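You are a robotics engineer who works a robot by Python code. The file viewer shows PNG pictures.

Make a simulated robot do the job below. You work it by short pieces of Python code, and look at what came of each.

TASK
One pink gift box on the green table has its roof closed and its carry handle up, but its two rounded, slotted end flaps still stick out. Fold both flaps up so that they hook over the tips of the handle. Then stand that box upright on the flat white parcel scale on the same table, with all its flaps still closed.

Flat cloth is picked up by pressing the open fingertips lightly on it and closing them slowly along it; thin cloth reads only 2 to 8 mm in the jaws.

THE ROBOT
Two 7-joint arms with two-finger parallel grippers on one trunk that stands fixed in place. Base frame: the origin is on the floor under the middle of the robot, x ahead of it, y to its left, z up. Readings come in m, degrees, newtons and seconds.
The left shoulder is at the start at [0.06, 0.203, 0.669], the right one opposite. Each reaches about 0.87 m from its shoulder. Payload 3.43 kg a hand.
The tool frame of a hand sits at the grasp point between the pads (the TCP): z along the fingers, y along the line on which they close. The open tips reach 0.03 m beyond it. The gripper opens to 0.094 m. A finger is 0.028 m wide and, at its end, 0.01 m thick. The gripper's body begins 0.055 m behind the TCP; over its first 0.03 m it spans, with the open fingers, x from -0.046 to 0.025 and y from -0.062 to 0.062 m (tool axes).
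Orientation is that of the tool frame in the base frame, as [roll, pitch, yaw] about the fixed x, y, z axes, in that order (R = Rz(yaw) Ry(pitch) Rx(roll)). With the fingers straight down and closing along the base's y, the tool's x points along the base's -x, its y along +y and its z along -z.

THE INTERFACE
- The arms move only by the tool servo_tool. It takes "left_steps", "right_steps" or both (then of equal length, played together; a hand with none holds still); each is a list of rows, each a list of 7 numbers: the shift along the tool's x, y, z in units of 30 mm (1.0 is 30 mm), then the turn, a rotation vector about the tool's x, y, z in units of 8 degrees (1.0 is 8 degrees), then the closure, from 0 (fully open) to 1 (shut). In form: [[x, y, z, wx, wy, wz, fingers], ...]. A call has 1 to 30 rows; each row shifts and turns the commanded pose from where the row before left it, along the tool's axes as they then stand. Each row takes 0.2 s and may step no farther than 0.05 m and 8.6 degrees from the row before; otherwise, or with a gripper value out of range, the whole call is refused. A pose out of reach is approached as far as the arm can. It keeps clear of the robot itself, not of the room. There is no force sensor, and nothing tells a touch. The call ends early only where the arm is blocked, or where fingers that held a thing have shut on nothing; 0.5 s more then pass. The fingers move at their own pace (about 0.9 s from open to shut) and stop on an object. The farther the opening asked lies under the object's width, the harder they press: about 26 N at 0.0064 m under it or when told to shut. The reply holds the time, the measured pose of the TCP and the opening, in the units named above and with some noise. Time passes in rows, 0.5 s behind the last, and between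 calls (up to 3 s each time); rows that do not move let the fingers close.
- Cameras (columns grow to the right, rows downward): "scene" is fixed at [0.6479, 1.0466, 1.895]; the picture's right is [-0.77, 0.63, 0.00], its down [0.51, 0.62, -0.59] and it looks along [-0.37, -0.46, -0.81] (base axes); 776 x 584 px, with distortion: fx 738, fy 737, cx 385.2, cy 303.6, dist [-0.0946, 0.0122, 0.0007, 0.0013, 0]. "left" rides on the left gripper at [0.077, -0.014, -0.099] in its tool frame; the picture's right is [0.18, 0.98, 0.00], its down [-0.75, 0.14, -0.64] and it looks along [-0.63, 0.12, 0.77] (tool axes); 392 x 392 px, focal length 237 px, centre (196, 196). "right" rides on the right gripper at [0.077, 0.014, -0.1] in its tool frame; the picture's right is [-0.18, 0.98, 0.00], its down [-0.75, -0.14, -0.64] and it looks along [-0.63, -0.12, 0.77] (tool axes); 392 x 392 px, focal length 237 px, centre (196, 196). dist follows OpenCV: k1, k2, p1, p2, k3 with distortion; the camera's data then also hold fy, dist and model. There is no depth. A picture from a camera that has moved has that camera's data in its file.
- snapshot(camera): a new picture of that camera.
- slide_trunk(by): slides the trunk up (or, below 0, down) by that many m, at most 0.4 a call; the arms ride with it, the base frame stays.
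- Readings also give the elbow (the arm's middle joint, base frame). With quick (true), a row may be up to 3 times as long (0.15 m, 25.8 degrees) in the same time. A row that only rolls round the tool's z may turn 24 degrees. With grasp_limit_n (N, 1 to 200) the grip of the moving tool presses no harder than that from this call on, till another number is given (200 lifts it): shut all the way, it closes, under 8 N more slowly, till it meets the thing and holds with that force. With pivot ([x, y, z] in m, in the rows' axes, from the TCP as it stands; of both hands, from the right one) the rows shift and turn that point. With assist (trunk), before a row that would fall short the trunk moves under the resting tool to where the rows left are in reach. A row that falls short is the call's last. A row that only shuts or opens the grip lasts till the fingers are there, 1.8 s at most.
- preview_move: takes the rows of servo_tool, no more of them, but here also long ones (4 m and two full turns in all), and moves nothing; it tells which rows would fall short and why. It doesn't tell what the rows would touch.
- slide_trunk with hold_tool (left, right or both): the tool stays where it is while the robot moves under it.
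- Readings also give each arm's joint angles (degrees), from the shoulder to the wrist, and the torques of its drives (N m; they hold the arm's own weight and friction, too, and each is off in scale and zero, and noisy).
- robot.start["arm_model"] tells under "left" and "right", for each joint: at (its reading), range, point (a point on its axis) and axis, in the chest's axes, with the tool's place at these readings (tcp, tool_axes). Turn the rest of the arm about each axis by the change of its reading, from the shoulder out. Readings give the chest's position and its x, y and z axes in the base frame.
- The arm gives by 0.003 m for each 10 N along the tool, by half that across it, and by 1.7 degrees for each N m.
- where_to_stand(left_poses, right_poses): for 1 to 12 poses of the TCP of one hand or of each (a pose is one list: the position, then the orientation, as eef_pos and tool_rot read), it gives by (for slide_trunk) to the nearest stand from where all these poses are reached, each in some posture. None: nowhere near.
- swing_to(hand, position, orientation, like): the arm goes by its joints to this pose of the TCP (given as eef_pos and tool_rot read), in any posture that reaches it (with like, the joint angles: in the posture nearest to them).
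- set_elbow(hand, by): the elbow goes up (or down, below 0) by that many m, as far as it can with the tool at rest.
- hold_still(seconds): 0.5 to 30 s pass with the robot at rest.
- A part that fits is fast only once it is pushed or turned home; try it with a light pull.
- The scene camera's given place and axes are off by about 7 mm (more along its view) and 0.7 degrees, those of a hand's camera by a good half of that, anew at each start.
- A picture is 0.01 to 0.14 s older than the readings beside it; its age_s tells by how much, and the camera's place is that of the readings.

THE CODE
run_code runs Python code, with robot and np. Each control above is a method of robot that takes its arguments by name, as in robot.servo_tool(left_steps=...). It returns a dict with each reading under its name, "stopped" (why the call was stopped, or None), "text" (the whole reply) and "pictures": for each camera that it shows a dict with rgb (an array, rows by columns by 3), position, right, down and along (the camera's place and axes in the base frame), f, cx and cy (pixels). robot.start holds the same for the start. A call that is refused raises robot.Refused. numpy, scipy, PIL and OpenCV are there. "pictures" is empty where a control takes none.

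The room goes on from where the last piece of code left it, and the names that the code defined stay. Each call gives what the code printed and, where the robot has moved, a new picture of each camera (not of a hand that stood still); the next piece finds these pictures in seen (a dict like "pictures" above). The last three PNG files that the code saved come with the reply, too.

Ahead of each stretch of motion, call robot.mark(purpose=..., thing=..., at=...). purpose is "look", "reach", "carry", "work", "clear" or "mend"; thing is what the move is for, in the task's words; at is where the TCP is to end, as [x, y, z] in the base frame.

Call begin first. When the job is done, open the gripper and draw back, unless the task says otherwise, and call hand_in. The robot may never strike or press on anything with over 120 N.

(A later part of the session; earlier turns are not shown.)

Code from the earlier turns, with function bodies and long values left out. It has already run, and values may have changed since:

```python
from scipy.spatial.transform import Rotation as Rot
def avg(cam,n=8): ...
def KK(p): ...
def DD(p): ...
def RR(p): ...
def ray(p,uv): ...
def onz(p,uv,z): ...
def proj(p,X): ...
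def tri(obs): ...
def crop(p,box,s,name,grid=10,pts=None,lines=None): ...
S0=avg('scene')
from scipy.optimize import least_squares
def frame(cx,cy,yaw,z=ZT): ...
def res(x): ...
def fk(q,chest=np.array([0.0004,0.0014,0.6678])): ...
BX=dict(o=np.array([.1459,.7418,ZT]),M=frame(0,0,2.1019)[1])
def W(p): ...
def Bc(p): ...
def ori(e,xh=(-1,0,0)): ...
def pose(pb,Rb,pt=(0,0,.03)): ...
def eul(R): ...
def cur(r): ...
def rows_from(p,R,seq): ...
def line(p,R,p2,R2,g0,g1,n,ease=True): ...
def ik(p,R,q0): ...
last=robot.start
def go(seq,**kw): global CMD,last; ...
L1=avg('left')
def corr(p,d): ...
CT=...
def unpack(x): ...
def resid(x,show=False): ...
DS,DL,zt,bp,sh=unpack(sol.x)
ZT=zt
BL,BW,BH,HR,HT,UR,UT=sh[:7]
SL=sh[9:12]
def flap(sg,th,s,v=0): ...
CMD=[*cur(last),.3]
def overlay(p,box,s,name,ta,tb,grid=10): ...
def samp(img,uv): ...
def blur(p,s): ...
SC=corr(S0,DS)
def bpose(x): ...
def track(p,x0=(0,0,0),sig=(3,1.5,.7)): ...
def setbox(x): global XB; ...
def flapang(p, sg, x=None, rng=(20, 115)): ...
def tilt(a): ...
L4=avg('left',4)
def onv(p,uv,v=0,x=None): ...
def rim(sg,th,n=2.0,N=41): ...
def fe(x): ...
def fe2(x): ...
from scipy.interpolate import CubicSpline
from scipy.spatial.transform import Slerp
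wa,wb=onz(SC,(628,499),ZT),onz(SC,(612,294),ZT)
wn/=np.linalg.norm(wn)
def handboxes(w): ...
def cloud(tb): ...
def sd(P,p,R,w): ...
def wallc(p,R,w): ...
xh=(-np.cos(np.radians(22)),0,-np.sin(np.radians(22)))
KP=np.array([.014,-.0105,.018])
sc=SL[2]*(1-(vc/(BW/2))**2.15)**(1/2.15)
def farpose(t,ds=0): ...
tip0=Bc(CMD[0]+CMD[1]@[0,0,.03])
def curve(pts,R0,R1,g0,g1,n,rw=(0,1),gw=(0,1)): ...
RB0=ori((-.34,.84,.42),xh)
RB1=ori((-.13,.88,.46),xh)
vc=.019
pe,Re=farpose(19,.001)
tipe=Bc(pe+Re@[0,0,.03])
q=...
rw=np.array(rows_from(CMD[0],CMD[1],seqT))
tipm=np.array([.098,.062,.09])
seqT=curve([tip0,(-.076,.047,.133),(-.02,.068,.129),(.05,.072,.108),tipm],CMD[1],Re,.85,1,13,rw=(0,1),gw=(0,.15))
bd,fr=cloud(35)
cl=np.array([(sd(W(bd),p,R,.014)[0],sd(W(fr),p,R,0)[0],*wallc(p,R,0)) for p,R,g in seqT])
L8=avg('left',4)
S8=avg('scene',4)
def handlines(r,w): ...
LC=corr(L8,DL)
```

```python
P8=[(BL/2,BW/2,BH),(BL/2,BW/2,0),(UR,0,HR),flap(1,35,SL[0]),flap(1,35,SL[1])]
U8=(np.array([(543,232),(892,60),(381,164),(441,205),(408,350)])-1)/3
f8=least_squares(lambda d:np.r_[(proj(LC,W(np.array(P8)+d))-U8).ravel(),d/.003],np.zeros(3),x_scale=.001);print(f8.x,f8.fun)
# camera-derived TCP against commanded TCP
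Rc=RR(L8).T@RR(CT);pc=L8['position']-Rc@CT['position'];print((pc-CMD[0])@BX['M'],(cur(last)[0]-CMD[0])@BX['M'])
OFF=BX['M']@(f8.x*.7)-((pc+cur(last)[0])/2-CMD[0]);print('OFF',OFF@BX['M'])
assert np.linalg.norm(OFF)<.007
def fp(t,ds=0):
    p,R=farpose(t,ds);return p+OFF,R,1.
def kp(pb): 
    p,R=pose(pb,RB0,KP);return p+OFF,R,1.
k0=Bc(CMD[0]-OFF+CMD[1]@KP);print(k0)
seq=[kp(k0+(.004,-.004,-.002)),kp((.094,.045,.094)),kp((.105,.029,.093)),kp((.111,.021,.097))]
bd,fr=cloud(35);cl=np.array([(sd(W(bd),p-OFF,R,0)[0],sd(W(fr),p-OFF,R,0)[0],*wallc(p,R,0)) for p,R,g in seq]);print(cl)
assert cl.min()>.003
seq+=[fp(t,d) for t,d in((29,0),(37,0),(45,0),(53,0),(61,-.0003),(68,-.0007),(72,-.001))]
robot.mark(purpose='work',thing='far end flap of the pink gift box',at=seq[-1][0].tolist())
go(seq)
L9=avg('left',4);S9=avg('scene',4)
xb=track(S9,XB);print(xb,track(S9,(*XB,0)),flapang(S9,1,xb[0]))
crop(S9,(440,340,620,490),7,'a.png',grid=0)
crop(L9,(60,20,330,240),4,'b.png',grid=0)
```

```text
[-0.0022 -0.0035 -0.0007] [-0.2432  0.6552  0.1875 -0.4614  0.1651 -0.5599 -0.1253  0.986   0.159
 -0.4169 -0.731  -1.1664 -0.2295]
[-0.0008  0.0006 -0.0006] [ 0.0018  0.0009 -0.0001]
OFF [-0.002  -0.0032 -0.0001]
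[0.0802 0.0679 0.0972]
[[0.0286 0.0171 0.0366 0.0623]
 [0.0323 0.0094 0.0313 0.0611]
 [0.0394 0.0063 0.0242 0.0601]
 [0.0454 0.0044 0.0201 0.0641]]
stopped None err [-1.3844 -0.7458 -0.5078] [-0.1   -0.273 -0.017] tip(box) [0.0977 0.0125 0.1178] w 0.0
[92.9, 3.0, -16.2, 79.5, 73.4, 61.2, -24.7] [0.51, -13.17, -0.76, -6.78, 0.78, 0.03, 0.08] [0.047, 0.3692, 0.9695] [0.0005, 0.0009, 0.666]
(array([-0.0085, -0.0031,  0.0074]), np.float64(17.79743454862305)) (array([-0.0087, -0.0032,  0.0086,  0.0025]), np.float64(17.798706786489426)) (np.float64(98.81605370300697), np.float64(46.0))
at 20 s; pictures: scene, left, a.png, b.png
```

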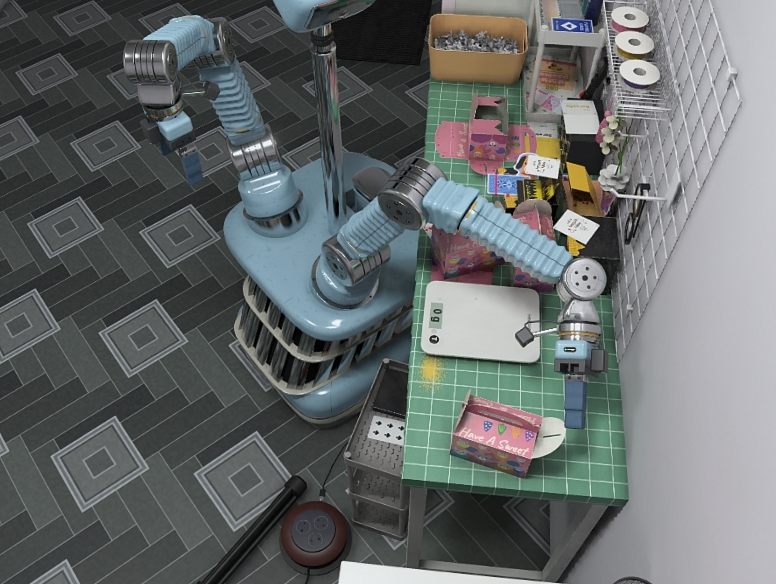

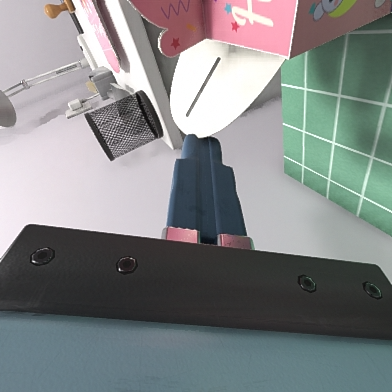

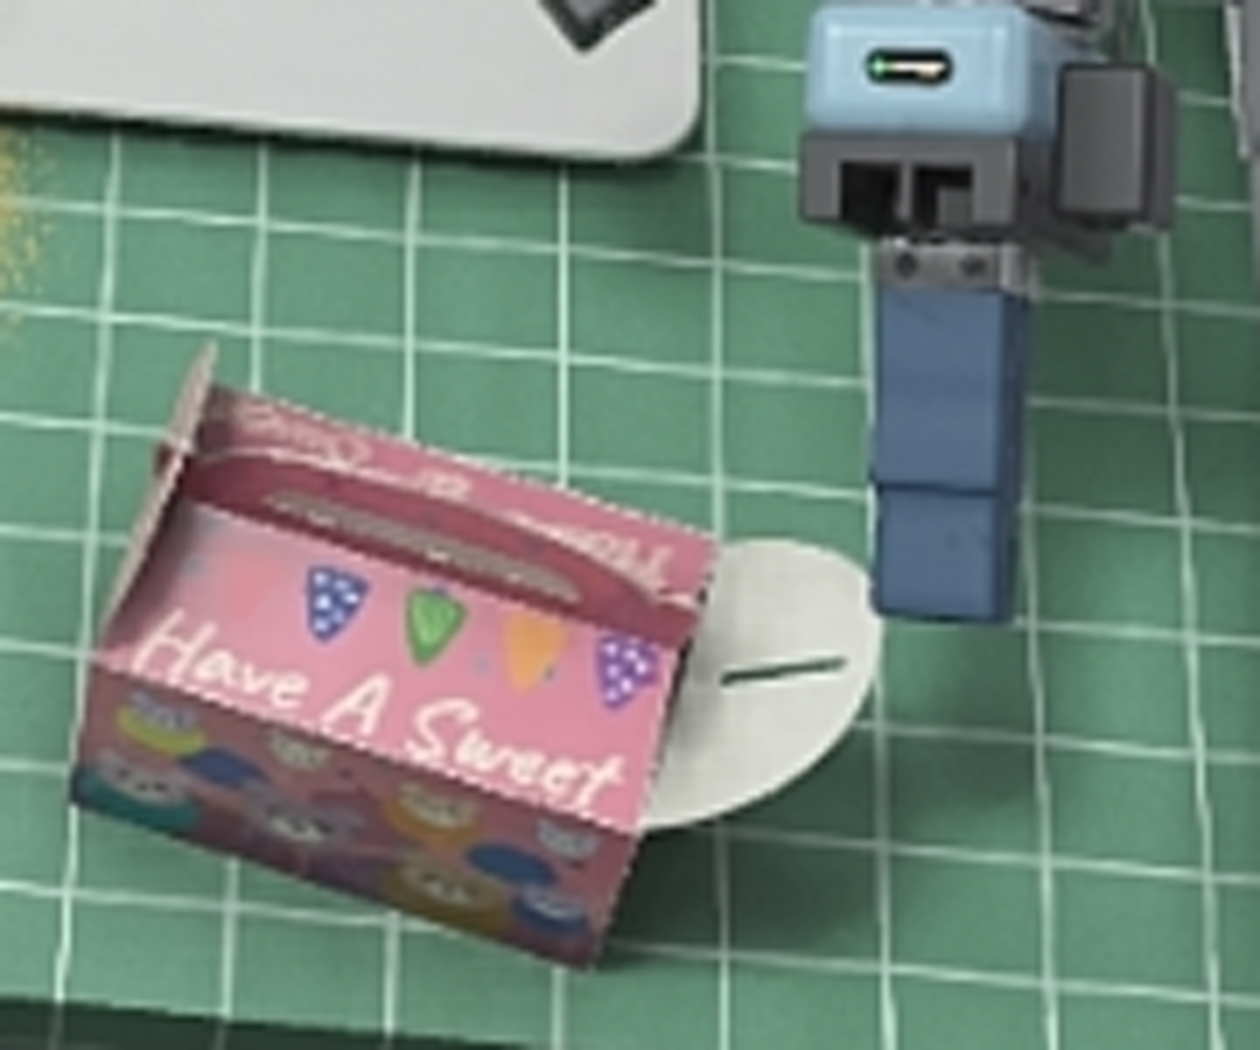

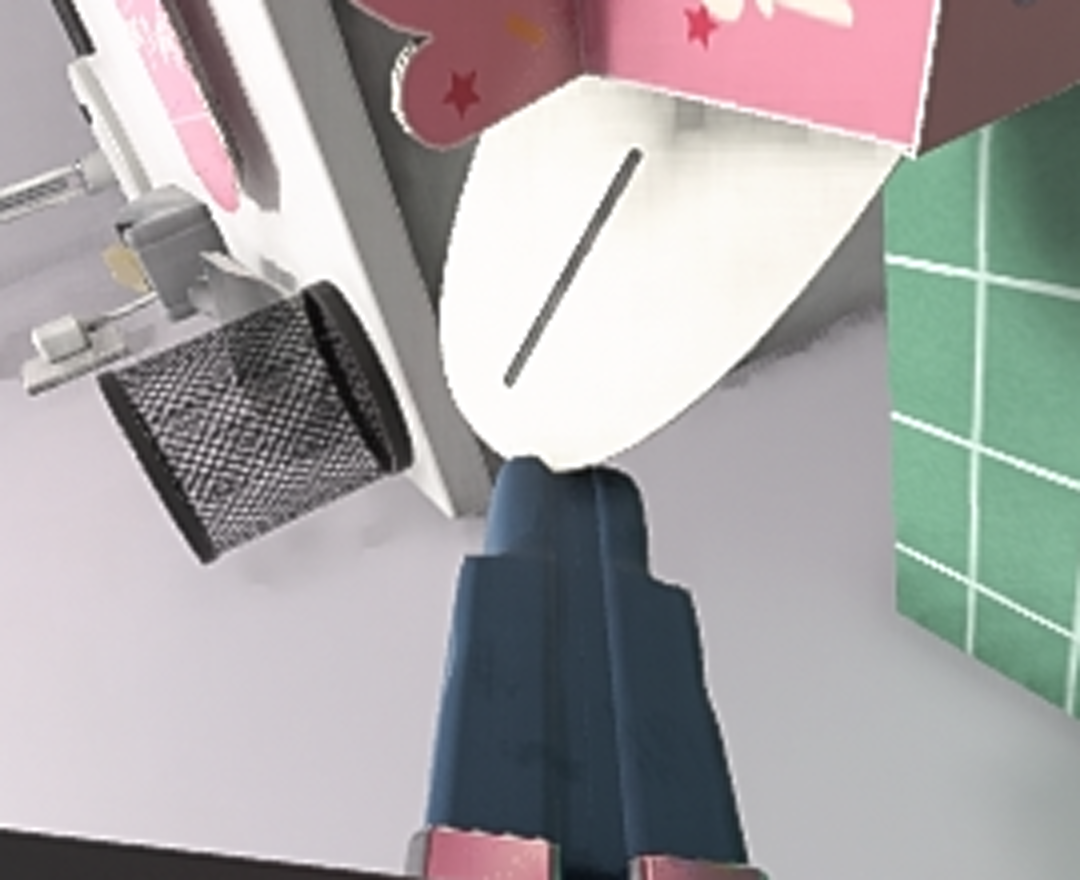

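```python
setbox(track(S9,XB)[0])
LC=corr(L9,DL)
def tcp_from_cam(L):
    Rc=RR(L).T@RR(CT);return L['position']-Rc@CT['position'],Rc
def handfit(L,obs,th0):
    # box offset relative to the COMMANDED tool pose, and far flap angle
    T=corr(CT,DL)
    def f(x):
        P={'h':(BL/2,BW/2,BH),'r':(UR,0,HR),'s0':flap(1,x[3],SL[0]),'s1':flap(1,x[3],SL[1]),'b':(BL/2,BW/2,0)}
        Q=(W(np.array([P[k] for k in obs])+x[:3])-CMD[0])@CMD[1]
        return np.r_[(proj(T,Q)-np.array(list(obs.values()))).ravel(),(x[:3]-[-.002,-.003,0])/.002]
    r_=least_squares(f,[0,0,0,th0],x_scale=[.001]*3+[1]);print('handfit',r_.x,r_.fun.round(1));return r_.x
cv=lambda a,b:((a-1.5)/4+60,(b-1.5)/4+20)
hx=handfit(L9,dict(h=cv(915,156),r=cv(584,76),s0=cv(638,148),s1=cv(508,388)),46)
OFF=BX['M']@hx[:3]
Q=(W(rim(1,46,2.15,61))+OFF-CMD[0])@CMD[1];print(np.c_[rim(1,46,2.15,61)[:,1],Q][18:32])
vc=.015;sc=SL[2]*(1-(vc/(BW/2))**2.15)**(1/2.15)
KP=np.array([.0145,-.002,.019])
def farori(t):
    al=np.radians(np.interp(t,[40,60,80,98],[31,28,26,22]));th=np.radians(t)
    rad=np.array([np.cos(th),0,np.sin(th)]);n=np.array([-np.sin(th),0,np.cos(th)])
    m=n*np.cos(al)-rad*np.sin(al)+np.array([0,-np.interp(t,[60,98],[.49,.35])*np.sin(al),0]);m/=np.linalg.norm(m)
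    ez=.3;eu=-(m[1]*.94+m[2]*ez)/m[0];return ori((eu,.94,ez),m)
def fp(t,ds=0):
    p,R=pose(flap(1,t,sc+ds,vc),farori(t),KP);return p+OFF,R,1.
q=np.array(last['left_joint angles'])
for t in (38,46,55,65,75,85,92,98):
    p,R,_=fp(t);bd,fr=cloud(t);d,i,Q=sd(W(fr),p-OFF,R,0);q,e=ik(p,R,q)
    print(t,-farori(t)[:,2],'body %.4f flap %.4f'%(sd(W(bd),p-OFF,R,0)[0],d),fr[i],Q,np.array(wallc(p,R,0)),q.round(),'wrist-wall',round((wa-fk(q)[2][5])@wn,3),fk(q)[2][5])
print('now',wallc(CMD[0],CMD[1],0),(wa-fk(last['left_joint angles'])[2][5])@wn,Bc(CMD[0]-OFF+CMD[1]@KP),flap(1,38,sc,vc))
```

```text
handfit [-0.0019 -0.0024 -0.0001 46.3547] [-0.1 -0.2  0.2 -1.  -0.   1.8 -0.1 -0.6  0.   0.3 -0.1]
[[ 0.0243  0.0188  0.0025  0.0215]
 [ 0.0226  0.0174  0.0011  0.0227]
 [ 0.0209  0.0161 -0.0002  0.0239]
 [ 0.0191  0.015  -0.0016  0.0253]
 [ 0.0173  0.014  -0.0029  0.0267]
 [ 0.0153  0.0131 -0.0043  0.0282]
 [ 0.0134  0.0123 -0.0056  0.0297]
 [ 0.0113  0.0116 -0.0069  0.0314]
 [ 0.0092  0.0111 -0.0081  0.0331]
 [ 0.0071  0.0107 -0.0094  0.0348]
 [ 0.0049  0.0105 -0.0106  0.0367]
 [ 0.0026  0.0104 -0.0118  0.0387]
 [ 0.      0.0104 -0.0131  0.0409]
 [-0.0026  0.0106 -0.0144  0.0431]]
38 [-0.1394  0.9434  0.3011] body 0.0370 flap 0.0005 [0.1069 0.0149 0.1123] [ 0.0145 -0.0021  0.0191] [0.0243 0.0534] [ 96.   9. -16.  81.  87.  69.   9.] wrist-wall 0.092 [-0.0727  0.6889  0.8918]
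46 [-0.1637  0.9398  0.2999] body 0.0368 flap 0.0005 [0.102  0.0149 0.1177] [ 0.0145 -0.0021  0.0191] [0.0389 0.0644] [ 95.   7. -15.  82.  87.  67.   2.] wrist-wall 0.102 [-0.067   0.6812  0.8986]
55 [-0.1891  0.9355  0.2986] body 0.0332 flap 0.0005 [0.0956 0.0149 0.123 ] [ 0.0145 -0.0021  0.0191] [0.0552 0.0769] [ 95.   4. -15.  85.  87.  64.  -5.] wrist-wall 0.113 [-0.0602  0.6719  0.9053]
65 [-0.2157  0.9302  0.2969] body 0.0274 flap 0.0005 [0.0878 0.0143 0.1278] [ 0.0145 -0.0025  0.0196] [0.0693 0.0878] [ 94.   2. -14.  87.  87.  62. -14.] wrist-wall 0.127 [-0.052   0.6611  0.9117]
75 [-0.2429  0.9241  0.2949] body 0.0207 flap 0.0005 [0.0792 0.0137 0.1312] [ 0.0145 -0.0029  0.02  ] [0.0717 0.0899] [ 93.  -1. -14.  90.  86.  59. -23.] wrist-wall 0.141 [-0.0431  0.6494  0.9166]
85 [-0.2693  0.9175  0.2928] body 0.0146 flap 0.0005 [0.0701 0.0125 0.1334] [ 0.0145 -0.0038  0.021 ] [0.0764 0.092 ] [ 93.  -3. -13.  92.  87.  56. -32.] wrist-wall 0.156 [-0.0337  0.6374  0.9198]
92 [-0.2867  0.9127  0.2913] body 0.0112 flap 0.0004 [0.0635 0.0119 0.1338] [ 0.0144 -0.0043  0.0214] [0.081  0.0932] [ 92.  -5. -12.  95.  87.  53. -38.] wrist-wall 0.167 [-0.027  0.629  0.921]
98 [-0.3046  0.9074  0.2896] body 0.0094 flap 0.0004 [0.0579 0.0113 0.1335] [ 0.0144 -0.0048  0.0219] [0.0859 0.0942] [ 92.  -6. -11.  97.  87.  51. -43.] wrist-wall 0.177 [-0.0208  0.6212  0.9213]
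now (np.float64(0.040020213090814036), np.float64(0.09538416119630622)) 0.11827237576532251 [0.0992 0.0244 0.1193] [0.1069 0.015  0.1122]
at 20 s; pictures: none, as the robot has not moved
```

```python
k0=Bc(CMD[0]-OFF+CMD[1]@KP);k1=flap(1,38,sc,vc)
Rn=fp(38)[1];sl=Slerp([0,1],Rot.from_matrix([CMD[1],Rn]))
seq=[]
for t in (.07,.2,.36,.53,.7,.86,1):
    R=sl(t).as_matrix();k=k0+(k1-k0)*np.array([t,t*t,t])+np.array([.007,0,0])*np.sin(np.pi*t**.7)
    seq.append((W(k)+OFF-R@KP,R,1.))
bd,fr=cloud(46);cl=np.array([(sd(W(fr),p-OFF,R,0)[0],*wallc(p,R,0)) for p,R,g in seq]);print(cl)
print(np.linalg.norm(np.array(rows_from(CMD[0],CMD[1],seq))[:,3:6],axis=1)*8)
assert cl[1:,0].min()>.002 and cl[:,1].min()>.015
robot.mark(purpose='mend',thing='far end flap of the pink gift box',at=seq[-1][0].tolist())
go(seq)
L10=avg('left',4);S10=avg('scene',4)
xb=track(S10,XB);print(xb,flapang(S10,1,xb[0]))
crop(S10,(440,340,620,490),7,'a.png',grid=0)
crop(L10,(60,20,330,240),4,'b.png',grid=0)
```

```text
[[0.0013 0.0372 0.0934]
 [0.0047 0.0353 0.0901]
 [0.0074 0.0365 0.0868]
 [0.0087 0.0394 0.0842]
 [0.0086 0.033  0.0724]
 [0.0078 0.0273 0.0618]
 [0.0067 0.0243 0.0534]]
[3.2301 5.9987 7.383  7.8444 7.8444 7.383  6.4601]
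stopped None err [-2.1807 -0.1364 -0.052 ] [-0.0548 -0.211  -0.3541] tip(box) [0.1199 0.0082 0.1019] w 0.0
[95.1, 8.5, -17.2, 80.5, 87.4, 69.5, 9.4] [0.13, -14.94, -0.65, -6.13, 0.88, 0.2, 0.09] [0.0421, 0.396, 0.9521] [0.0005, 0.001, 0.666]
(array([-0.0085, -0.0031,  0.0073]), np.float64(17.806523946672232)) (np.float64(100.13481471695759), np.float64(46.0))
at 22 s; pictures: scene, left, a.png, b.png
```

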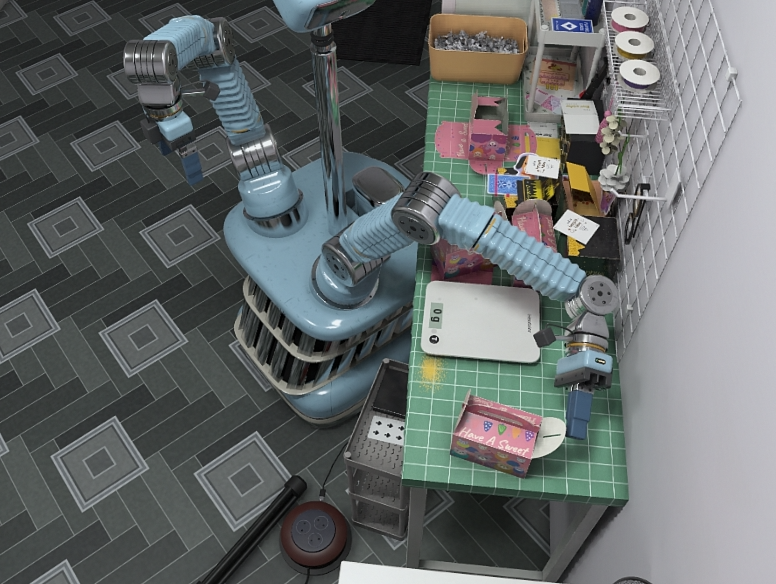

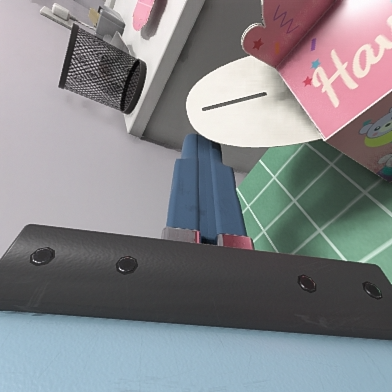

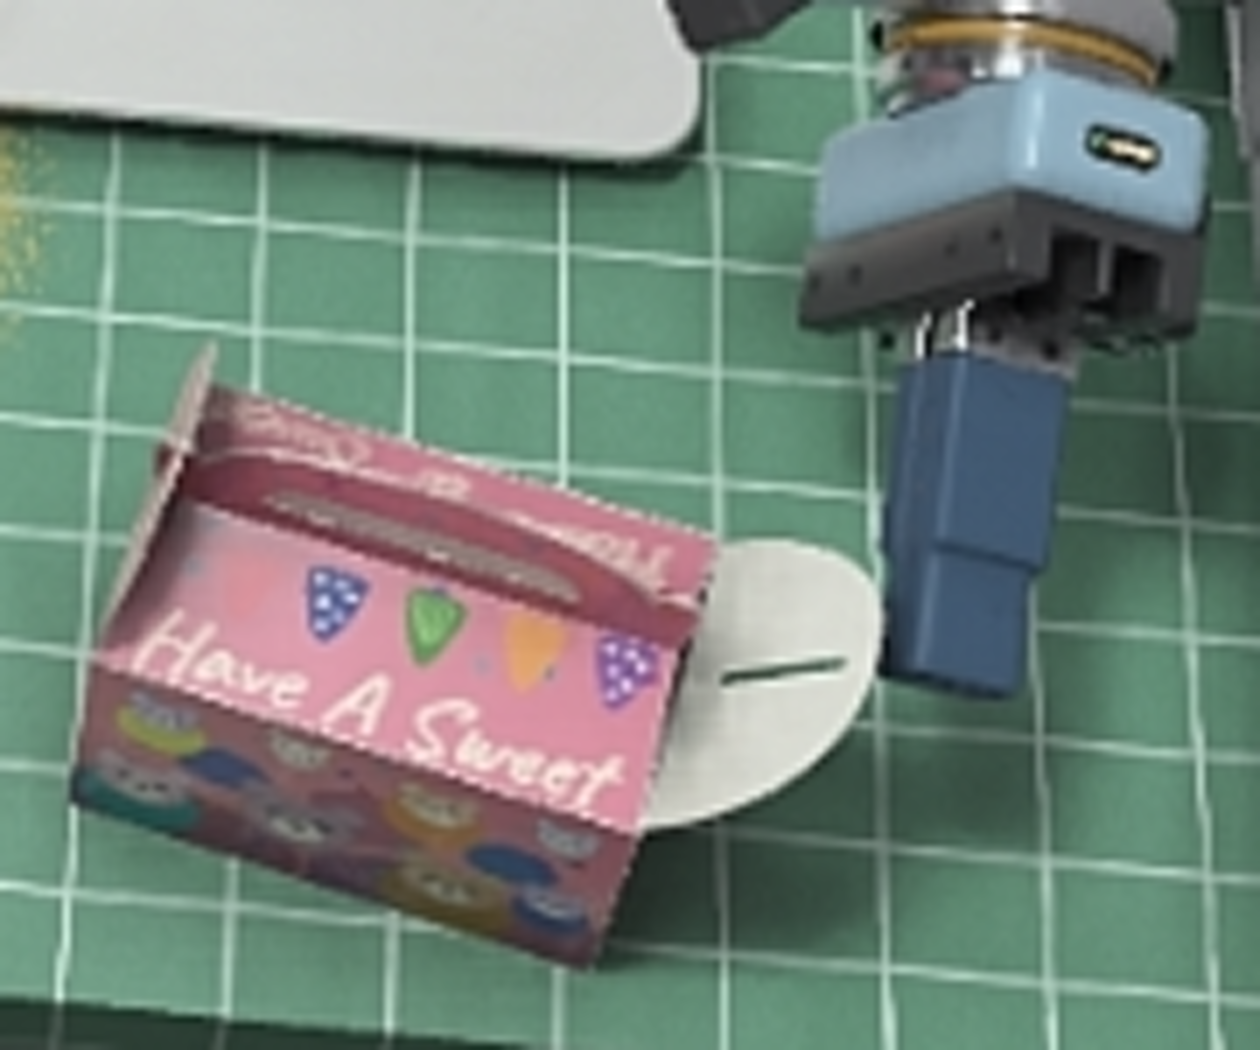

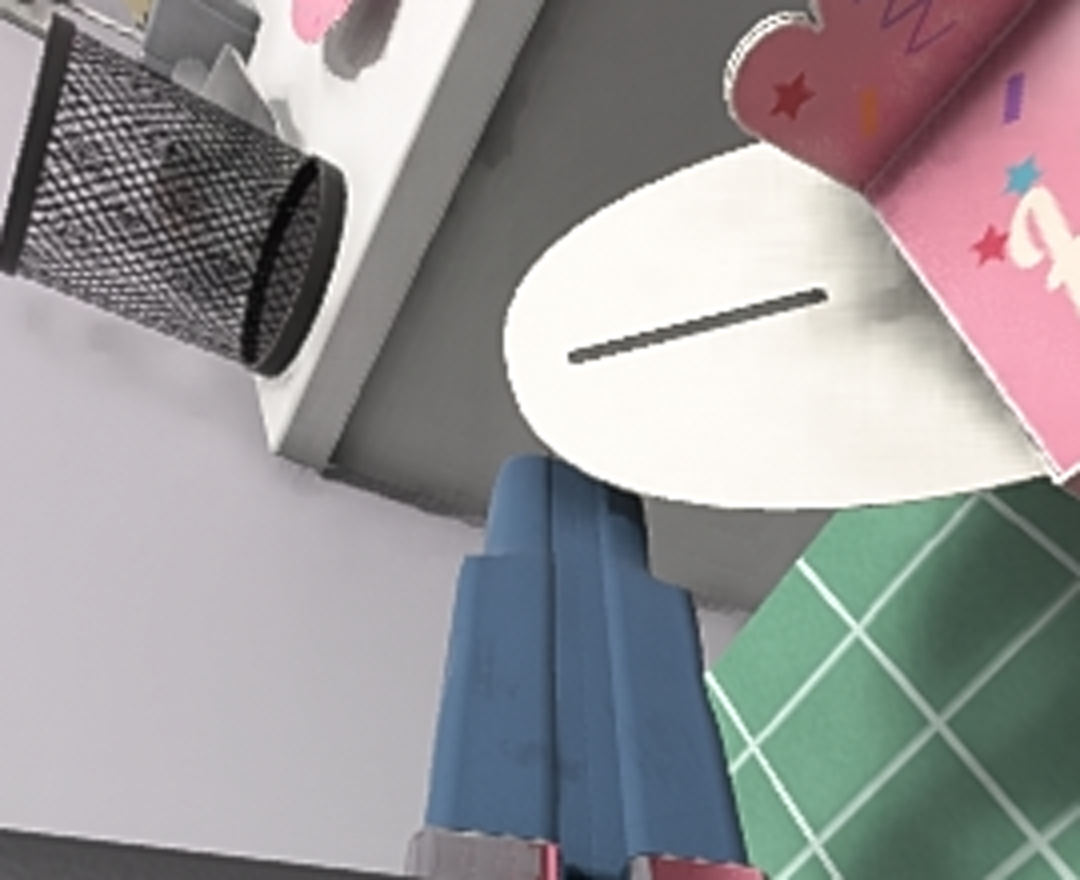

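```python
hx=handfit(L10,dict(h=cv(1062,482),r=cv(862,190),s0=cv(829,294),s1=cv(567,359)),46)
OFF=BX['M']@hx[:3];assert np.linalg.norm(OFF)<.007
seq=[fp(t) for t in (41,46,52,58,64,68)]
robot.mark(purpose='work',thing='far end flap of the pink gift box',at=seq[-1][0].tolist())
go(seq)
L11=avg('left',4);S11=avg('scene',4)
xb=track(S11,XB);print(xb,flapang(S11,1,xb[0]))
crop(S11,(440,340,620,490),7,'a.png',grid=0)
crop(L11,(100,20,370,240),4,'b.png',grid=0)
```

```text
handfit [-0.0034 -0.0019  0.0003 46.5625] [ 0.1 -0.1  0.2  0.1 -1.1  0.1  0.7 -0.2 -0.7  0.6  0.2]
stopped None err [-2.307   1.1975  1.3177] [-0.3746  0.131   0.1586] tip(box) [0.1005 0.0079 0.1262] w 0.0
[92.2, 1.2, -16.4, 87.0, 85.8, 61.5, -15.8] [0.63, -12.79, -0.81, -6.62, 0.71, 0.33, 0.08] [0.0467, 0.3592, 0.9763] [0.0005, 0.0009, 0.666]
(array([-0.0123, -0.0038,  0.0052]), np.float64(17.213358285641476)) (np.float64(68.29404582160613), np.float64(61.0))
at 24 s; pictures: scene, left, a.png, b.png
```

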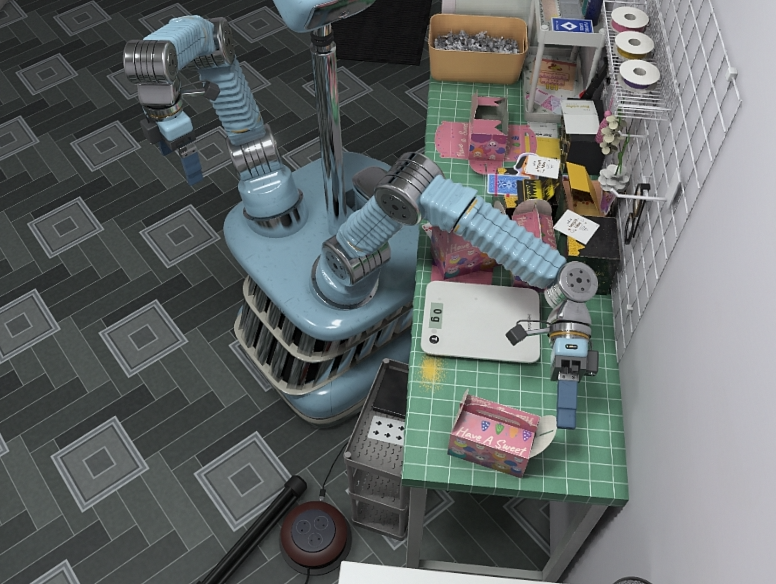

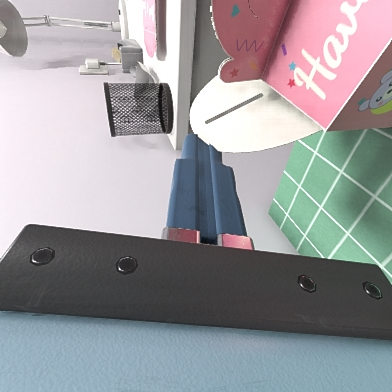

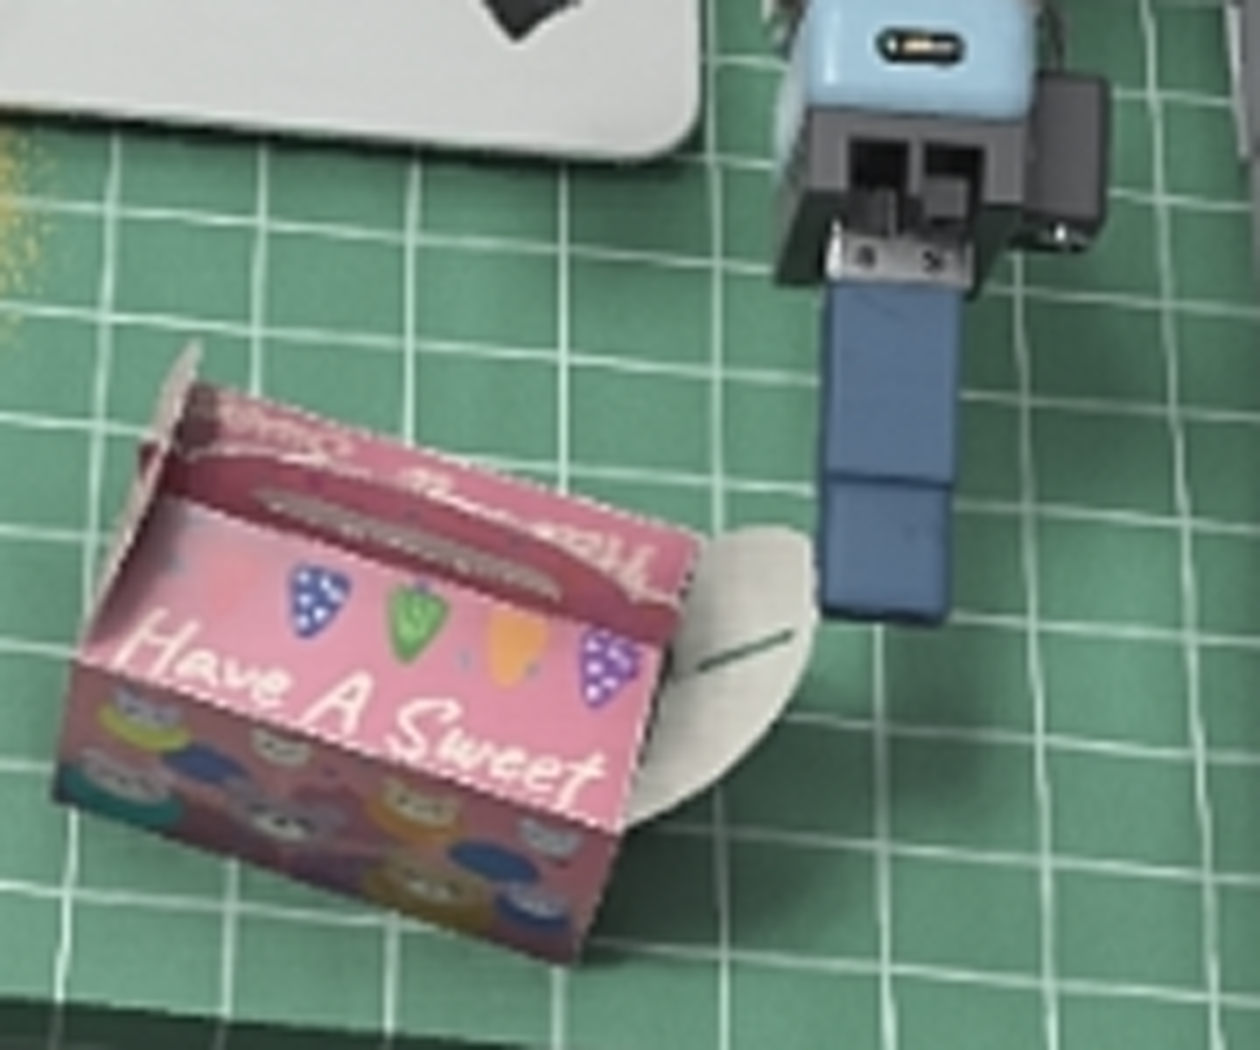

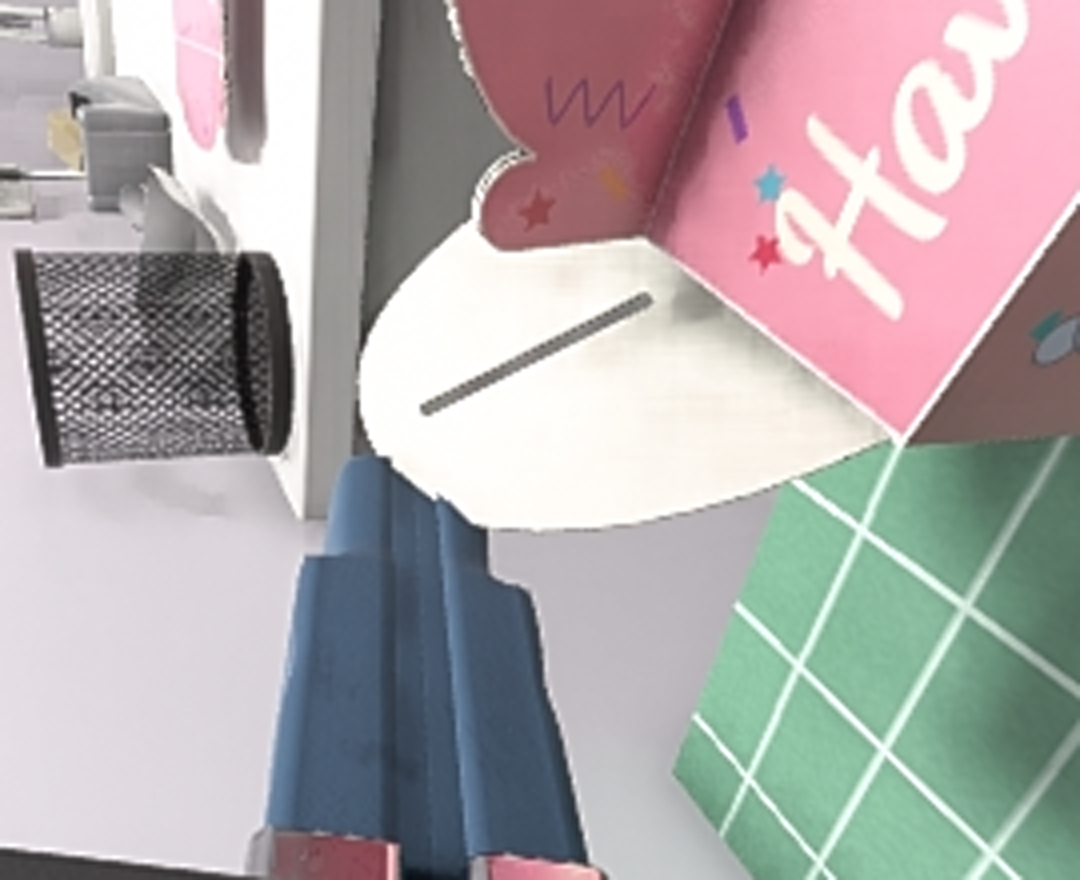

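```python
setbox(xb[0])
cv=lambda a,b:((a-1.5)/4+100,(b-1.5)/4+20)
hx=handfit(L11,dict(h=cv(901,443),r=cv(645,236),s0=cv(653,296),s1=cv(420,413)),61)
OFF=BX['M']@hx[:3];assert np.linalg.norm(OFF)<.007
t0=hx[3]
KP=(W(flap(1,t0,sc,vc))+OFF-CMD[0])@CMD[1];print('KP',KP)
def farori(t):
    al=np.radians(np.interp(t,[61,75,98],[33,21,17]));th=np.radians(t)
    rad=np.array([np.cos(th),0,np.sin(th)]);n=np.array([-np.sin(th),0,np.cos(th)])
    m=n*np.cos(al)-rad*np.sin(al)+np.array([0,-np.interp(t,[61,75,98],[.40,.46,.42])*np.sin(al),0]);m/=np.linalg.norm(m)
    ez=.3;eu=-(m[1]*.94+m[2]*ez)/m[0];return ori((eu,.94,ez),m)
seq=[fp(t,d) for t,d in ((t0+3,.0006),(t0+8,.0013),(75,.0018),(81,.0018),(86,.0014),(89,.001))]
print(np.array(rows_from(CMD[0],CMD[1],seq)))
robot.mark(purpose='work',thing='far end flap of the pink gift box',at=seq[-1][0].tolist())
go(seq)
L12=avg('left',4);S12=avg('scene',4)
xb=track(S12,XB);print(xb)
o,M=bpose(xb[0])
crop(S12,(500,395,570,470),15,'a.png',grid=0,pts=np.vstack([proj(SC,rim(1,t,2.15,21)@M.T+o) for t in (80,88,96)]))
crop(L12,(100,20,370,240),4,'b.png',grid=0)
```

```text
handfit [-0.0037 -0.0022 -0.0003 60.5925] [-0.2  0.6  0.  -0.9 -0.8  0.9  0.9 -0.7 -0.8  0.4 -0.2]
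KP [0.0131 0.0011 0.0216]
[[ 0.0598 -0.0536 -0.0314  0.0017  0.0473 -0.0915  1.    ]
 [ 0.1154 -0.0888 -0.0488  0.0015  0.0864  0.1207  1.    ]
 [ 0.1616 -0.0895 -0.0528  0.0055  0.1495  0.1684  1.    ]
 [ 0.1952 -0.0837 -0.0537 -0.0112 -0.1227  0.6047  1.    ]
 [ 0.1675 -0.057  -0.0401 -0.0189 -0.111   0.5027  1.    ]
 [ 0.1016 -0.03   -0.0221 -0.0161 -0.0706  0.301   1.    ]]
stopped None err [-1.1771 -0.5987  0.6426] [-0.1622 -0.0673 -0.1202] tip(box) [0.0768 0.0078 0.1361] w 0.0
[90.5, -3.9, -15.3, 92.3, 84.9, 58.3, -28.6] [0.0, -11.75, -0.26, -6.74, 0.69, 0.14, 0.1] [0.0506, 0.3327, 0.9877] [0.0005, 0.0007, 0.666]
(array([-0.013 , -0.0043,  0.0025]), np.float64(17.22481395349257))
at 25 s; pictures: scene, left, a.png, b.png
```

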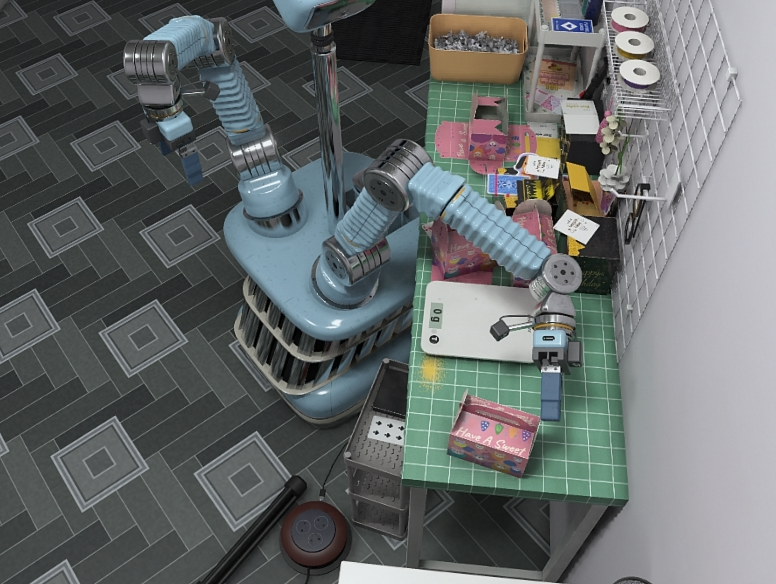

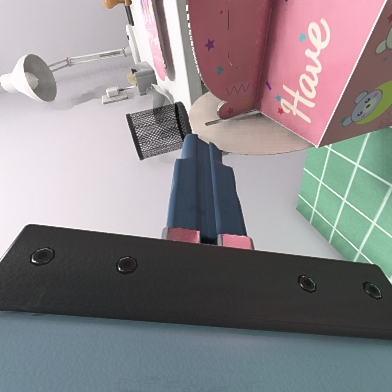

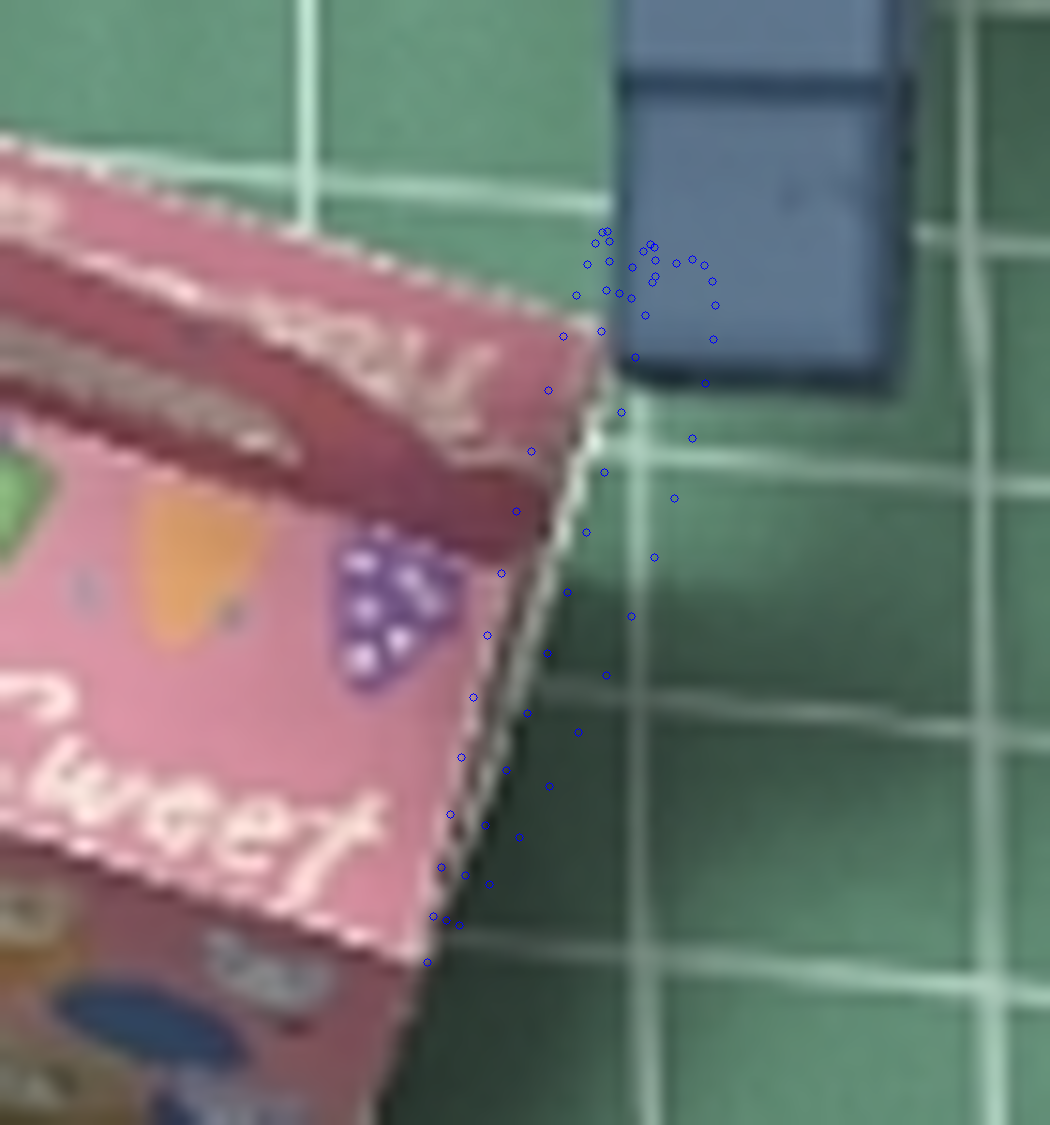

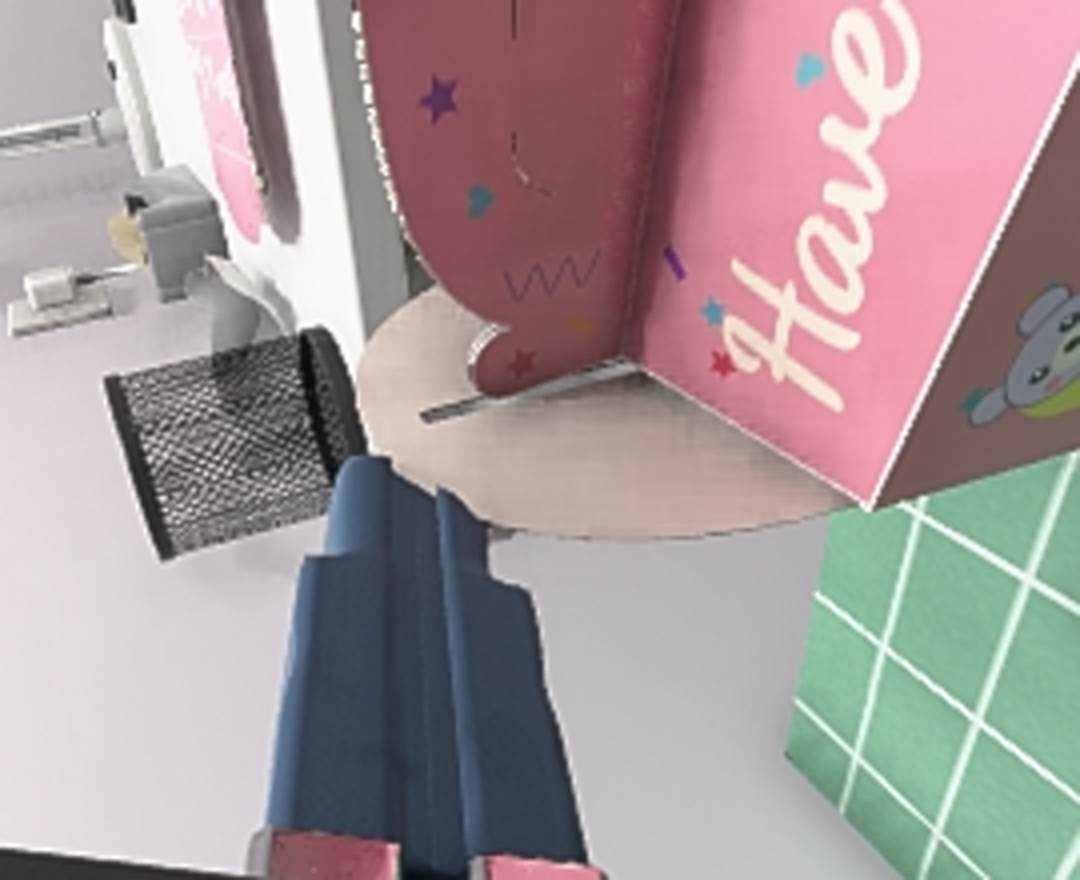

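```python
seq=[fp(t,d) for t,d in ((91.5,.0005),(95,-.0002),(99,-.001),(102,-.0016))]
robot.mark(purpose='work',thing='far end flap of the pink gift box',at=seq[-1][0].tolist())
go(seq)
L13=avg('left',4);S13=avg('scene',4)
xb=track(S13,XB);print(xb)
o,M=bpose(xb[0])
crop(S13,(500,395,570,470),15,'a.png',grid=0,pts=np.vstack([proj(SC,rim(1,t,2.15,21)@M.T+o) for t in (90,94,98)]))
crop(L13,(100,20,370,240),4,'b.png',grid=0)
```

```text
stopped None err [-0.631  -0.5871 -0.0492] [-0.6542 -0.0881  0.0072] tip(box) [0.0645 0.0073 0.1339] w 0.0
[94.6, -8.1, -8.8, 97.9, 86.5, 52.2, -41.9] [-0.46, -10.8, -0.23, -6.41, 0.59, 0.21, 0.05] [0.0566, 0.3107, 0.9951] [0.0006, 0.0007, 0.6658]
(array([-0.0185, -0.0047,  0.005 ]), np.float64(17.375861386578883))
at 26 s; pictures: scene, left, a.png, b.png
```

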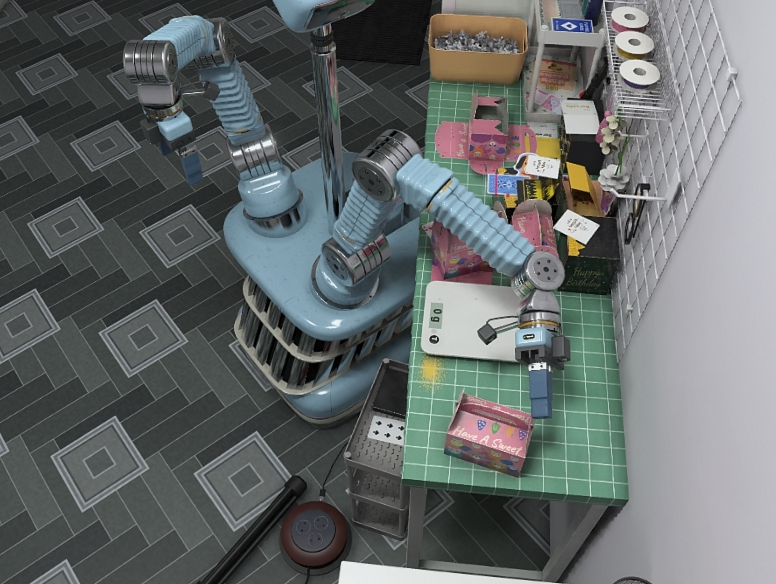

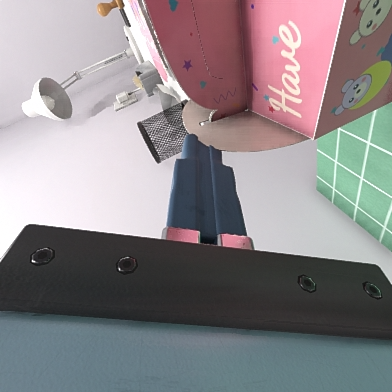

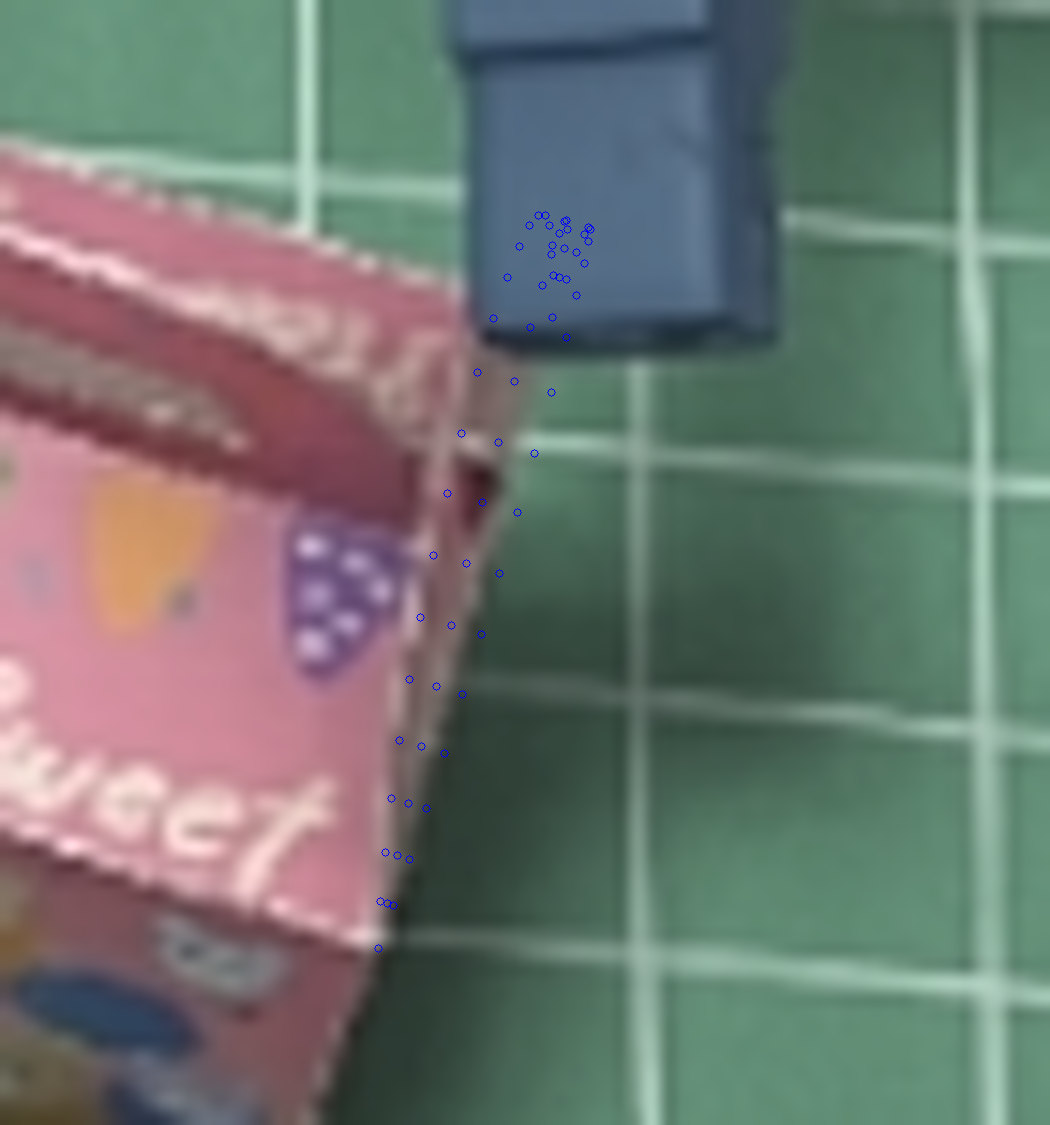

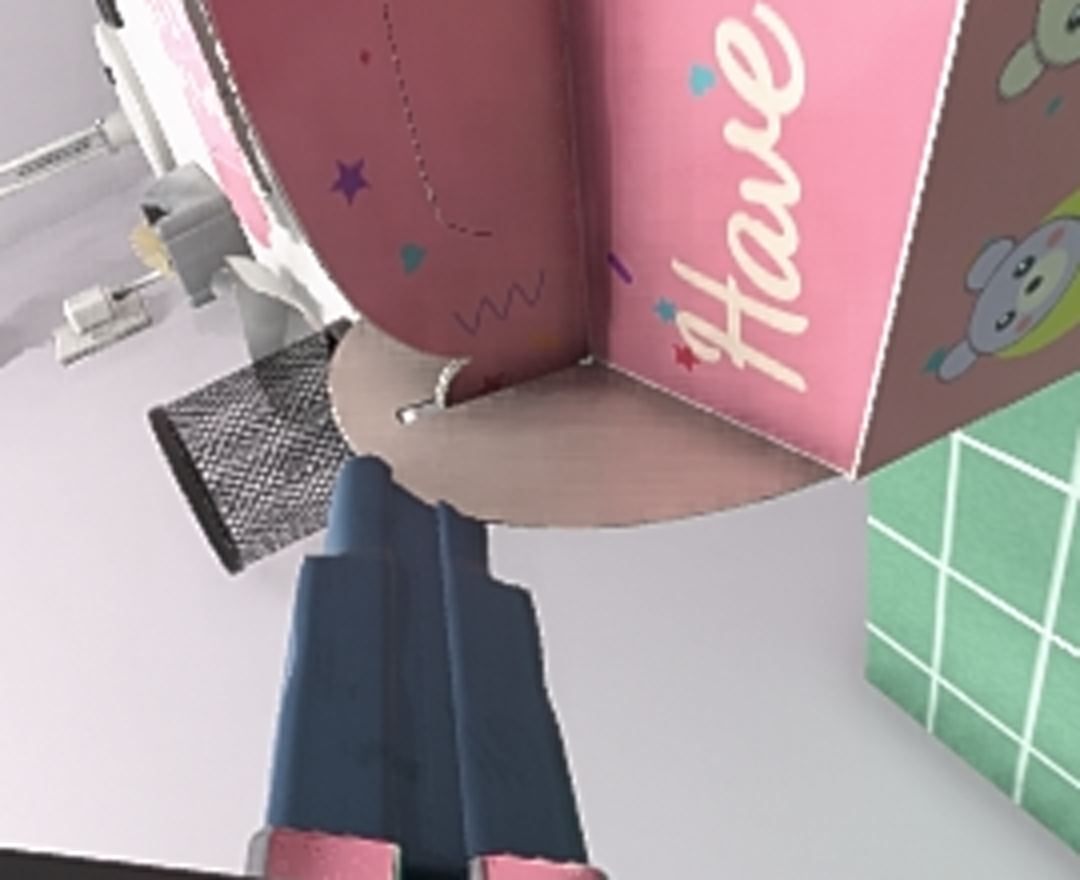

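```python
setbox(xb[0])
crop(S0,(410,270,560,380),9,'a.png')
crop(L1,(282,0,392,170),8,'b.png')
crop(L4,(302,40,392,210),8,'c.png')
```

```text
at 26 s; pictures: a.png, b.png, c.png
```

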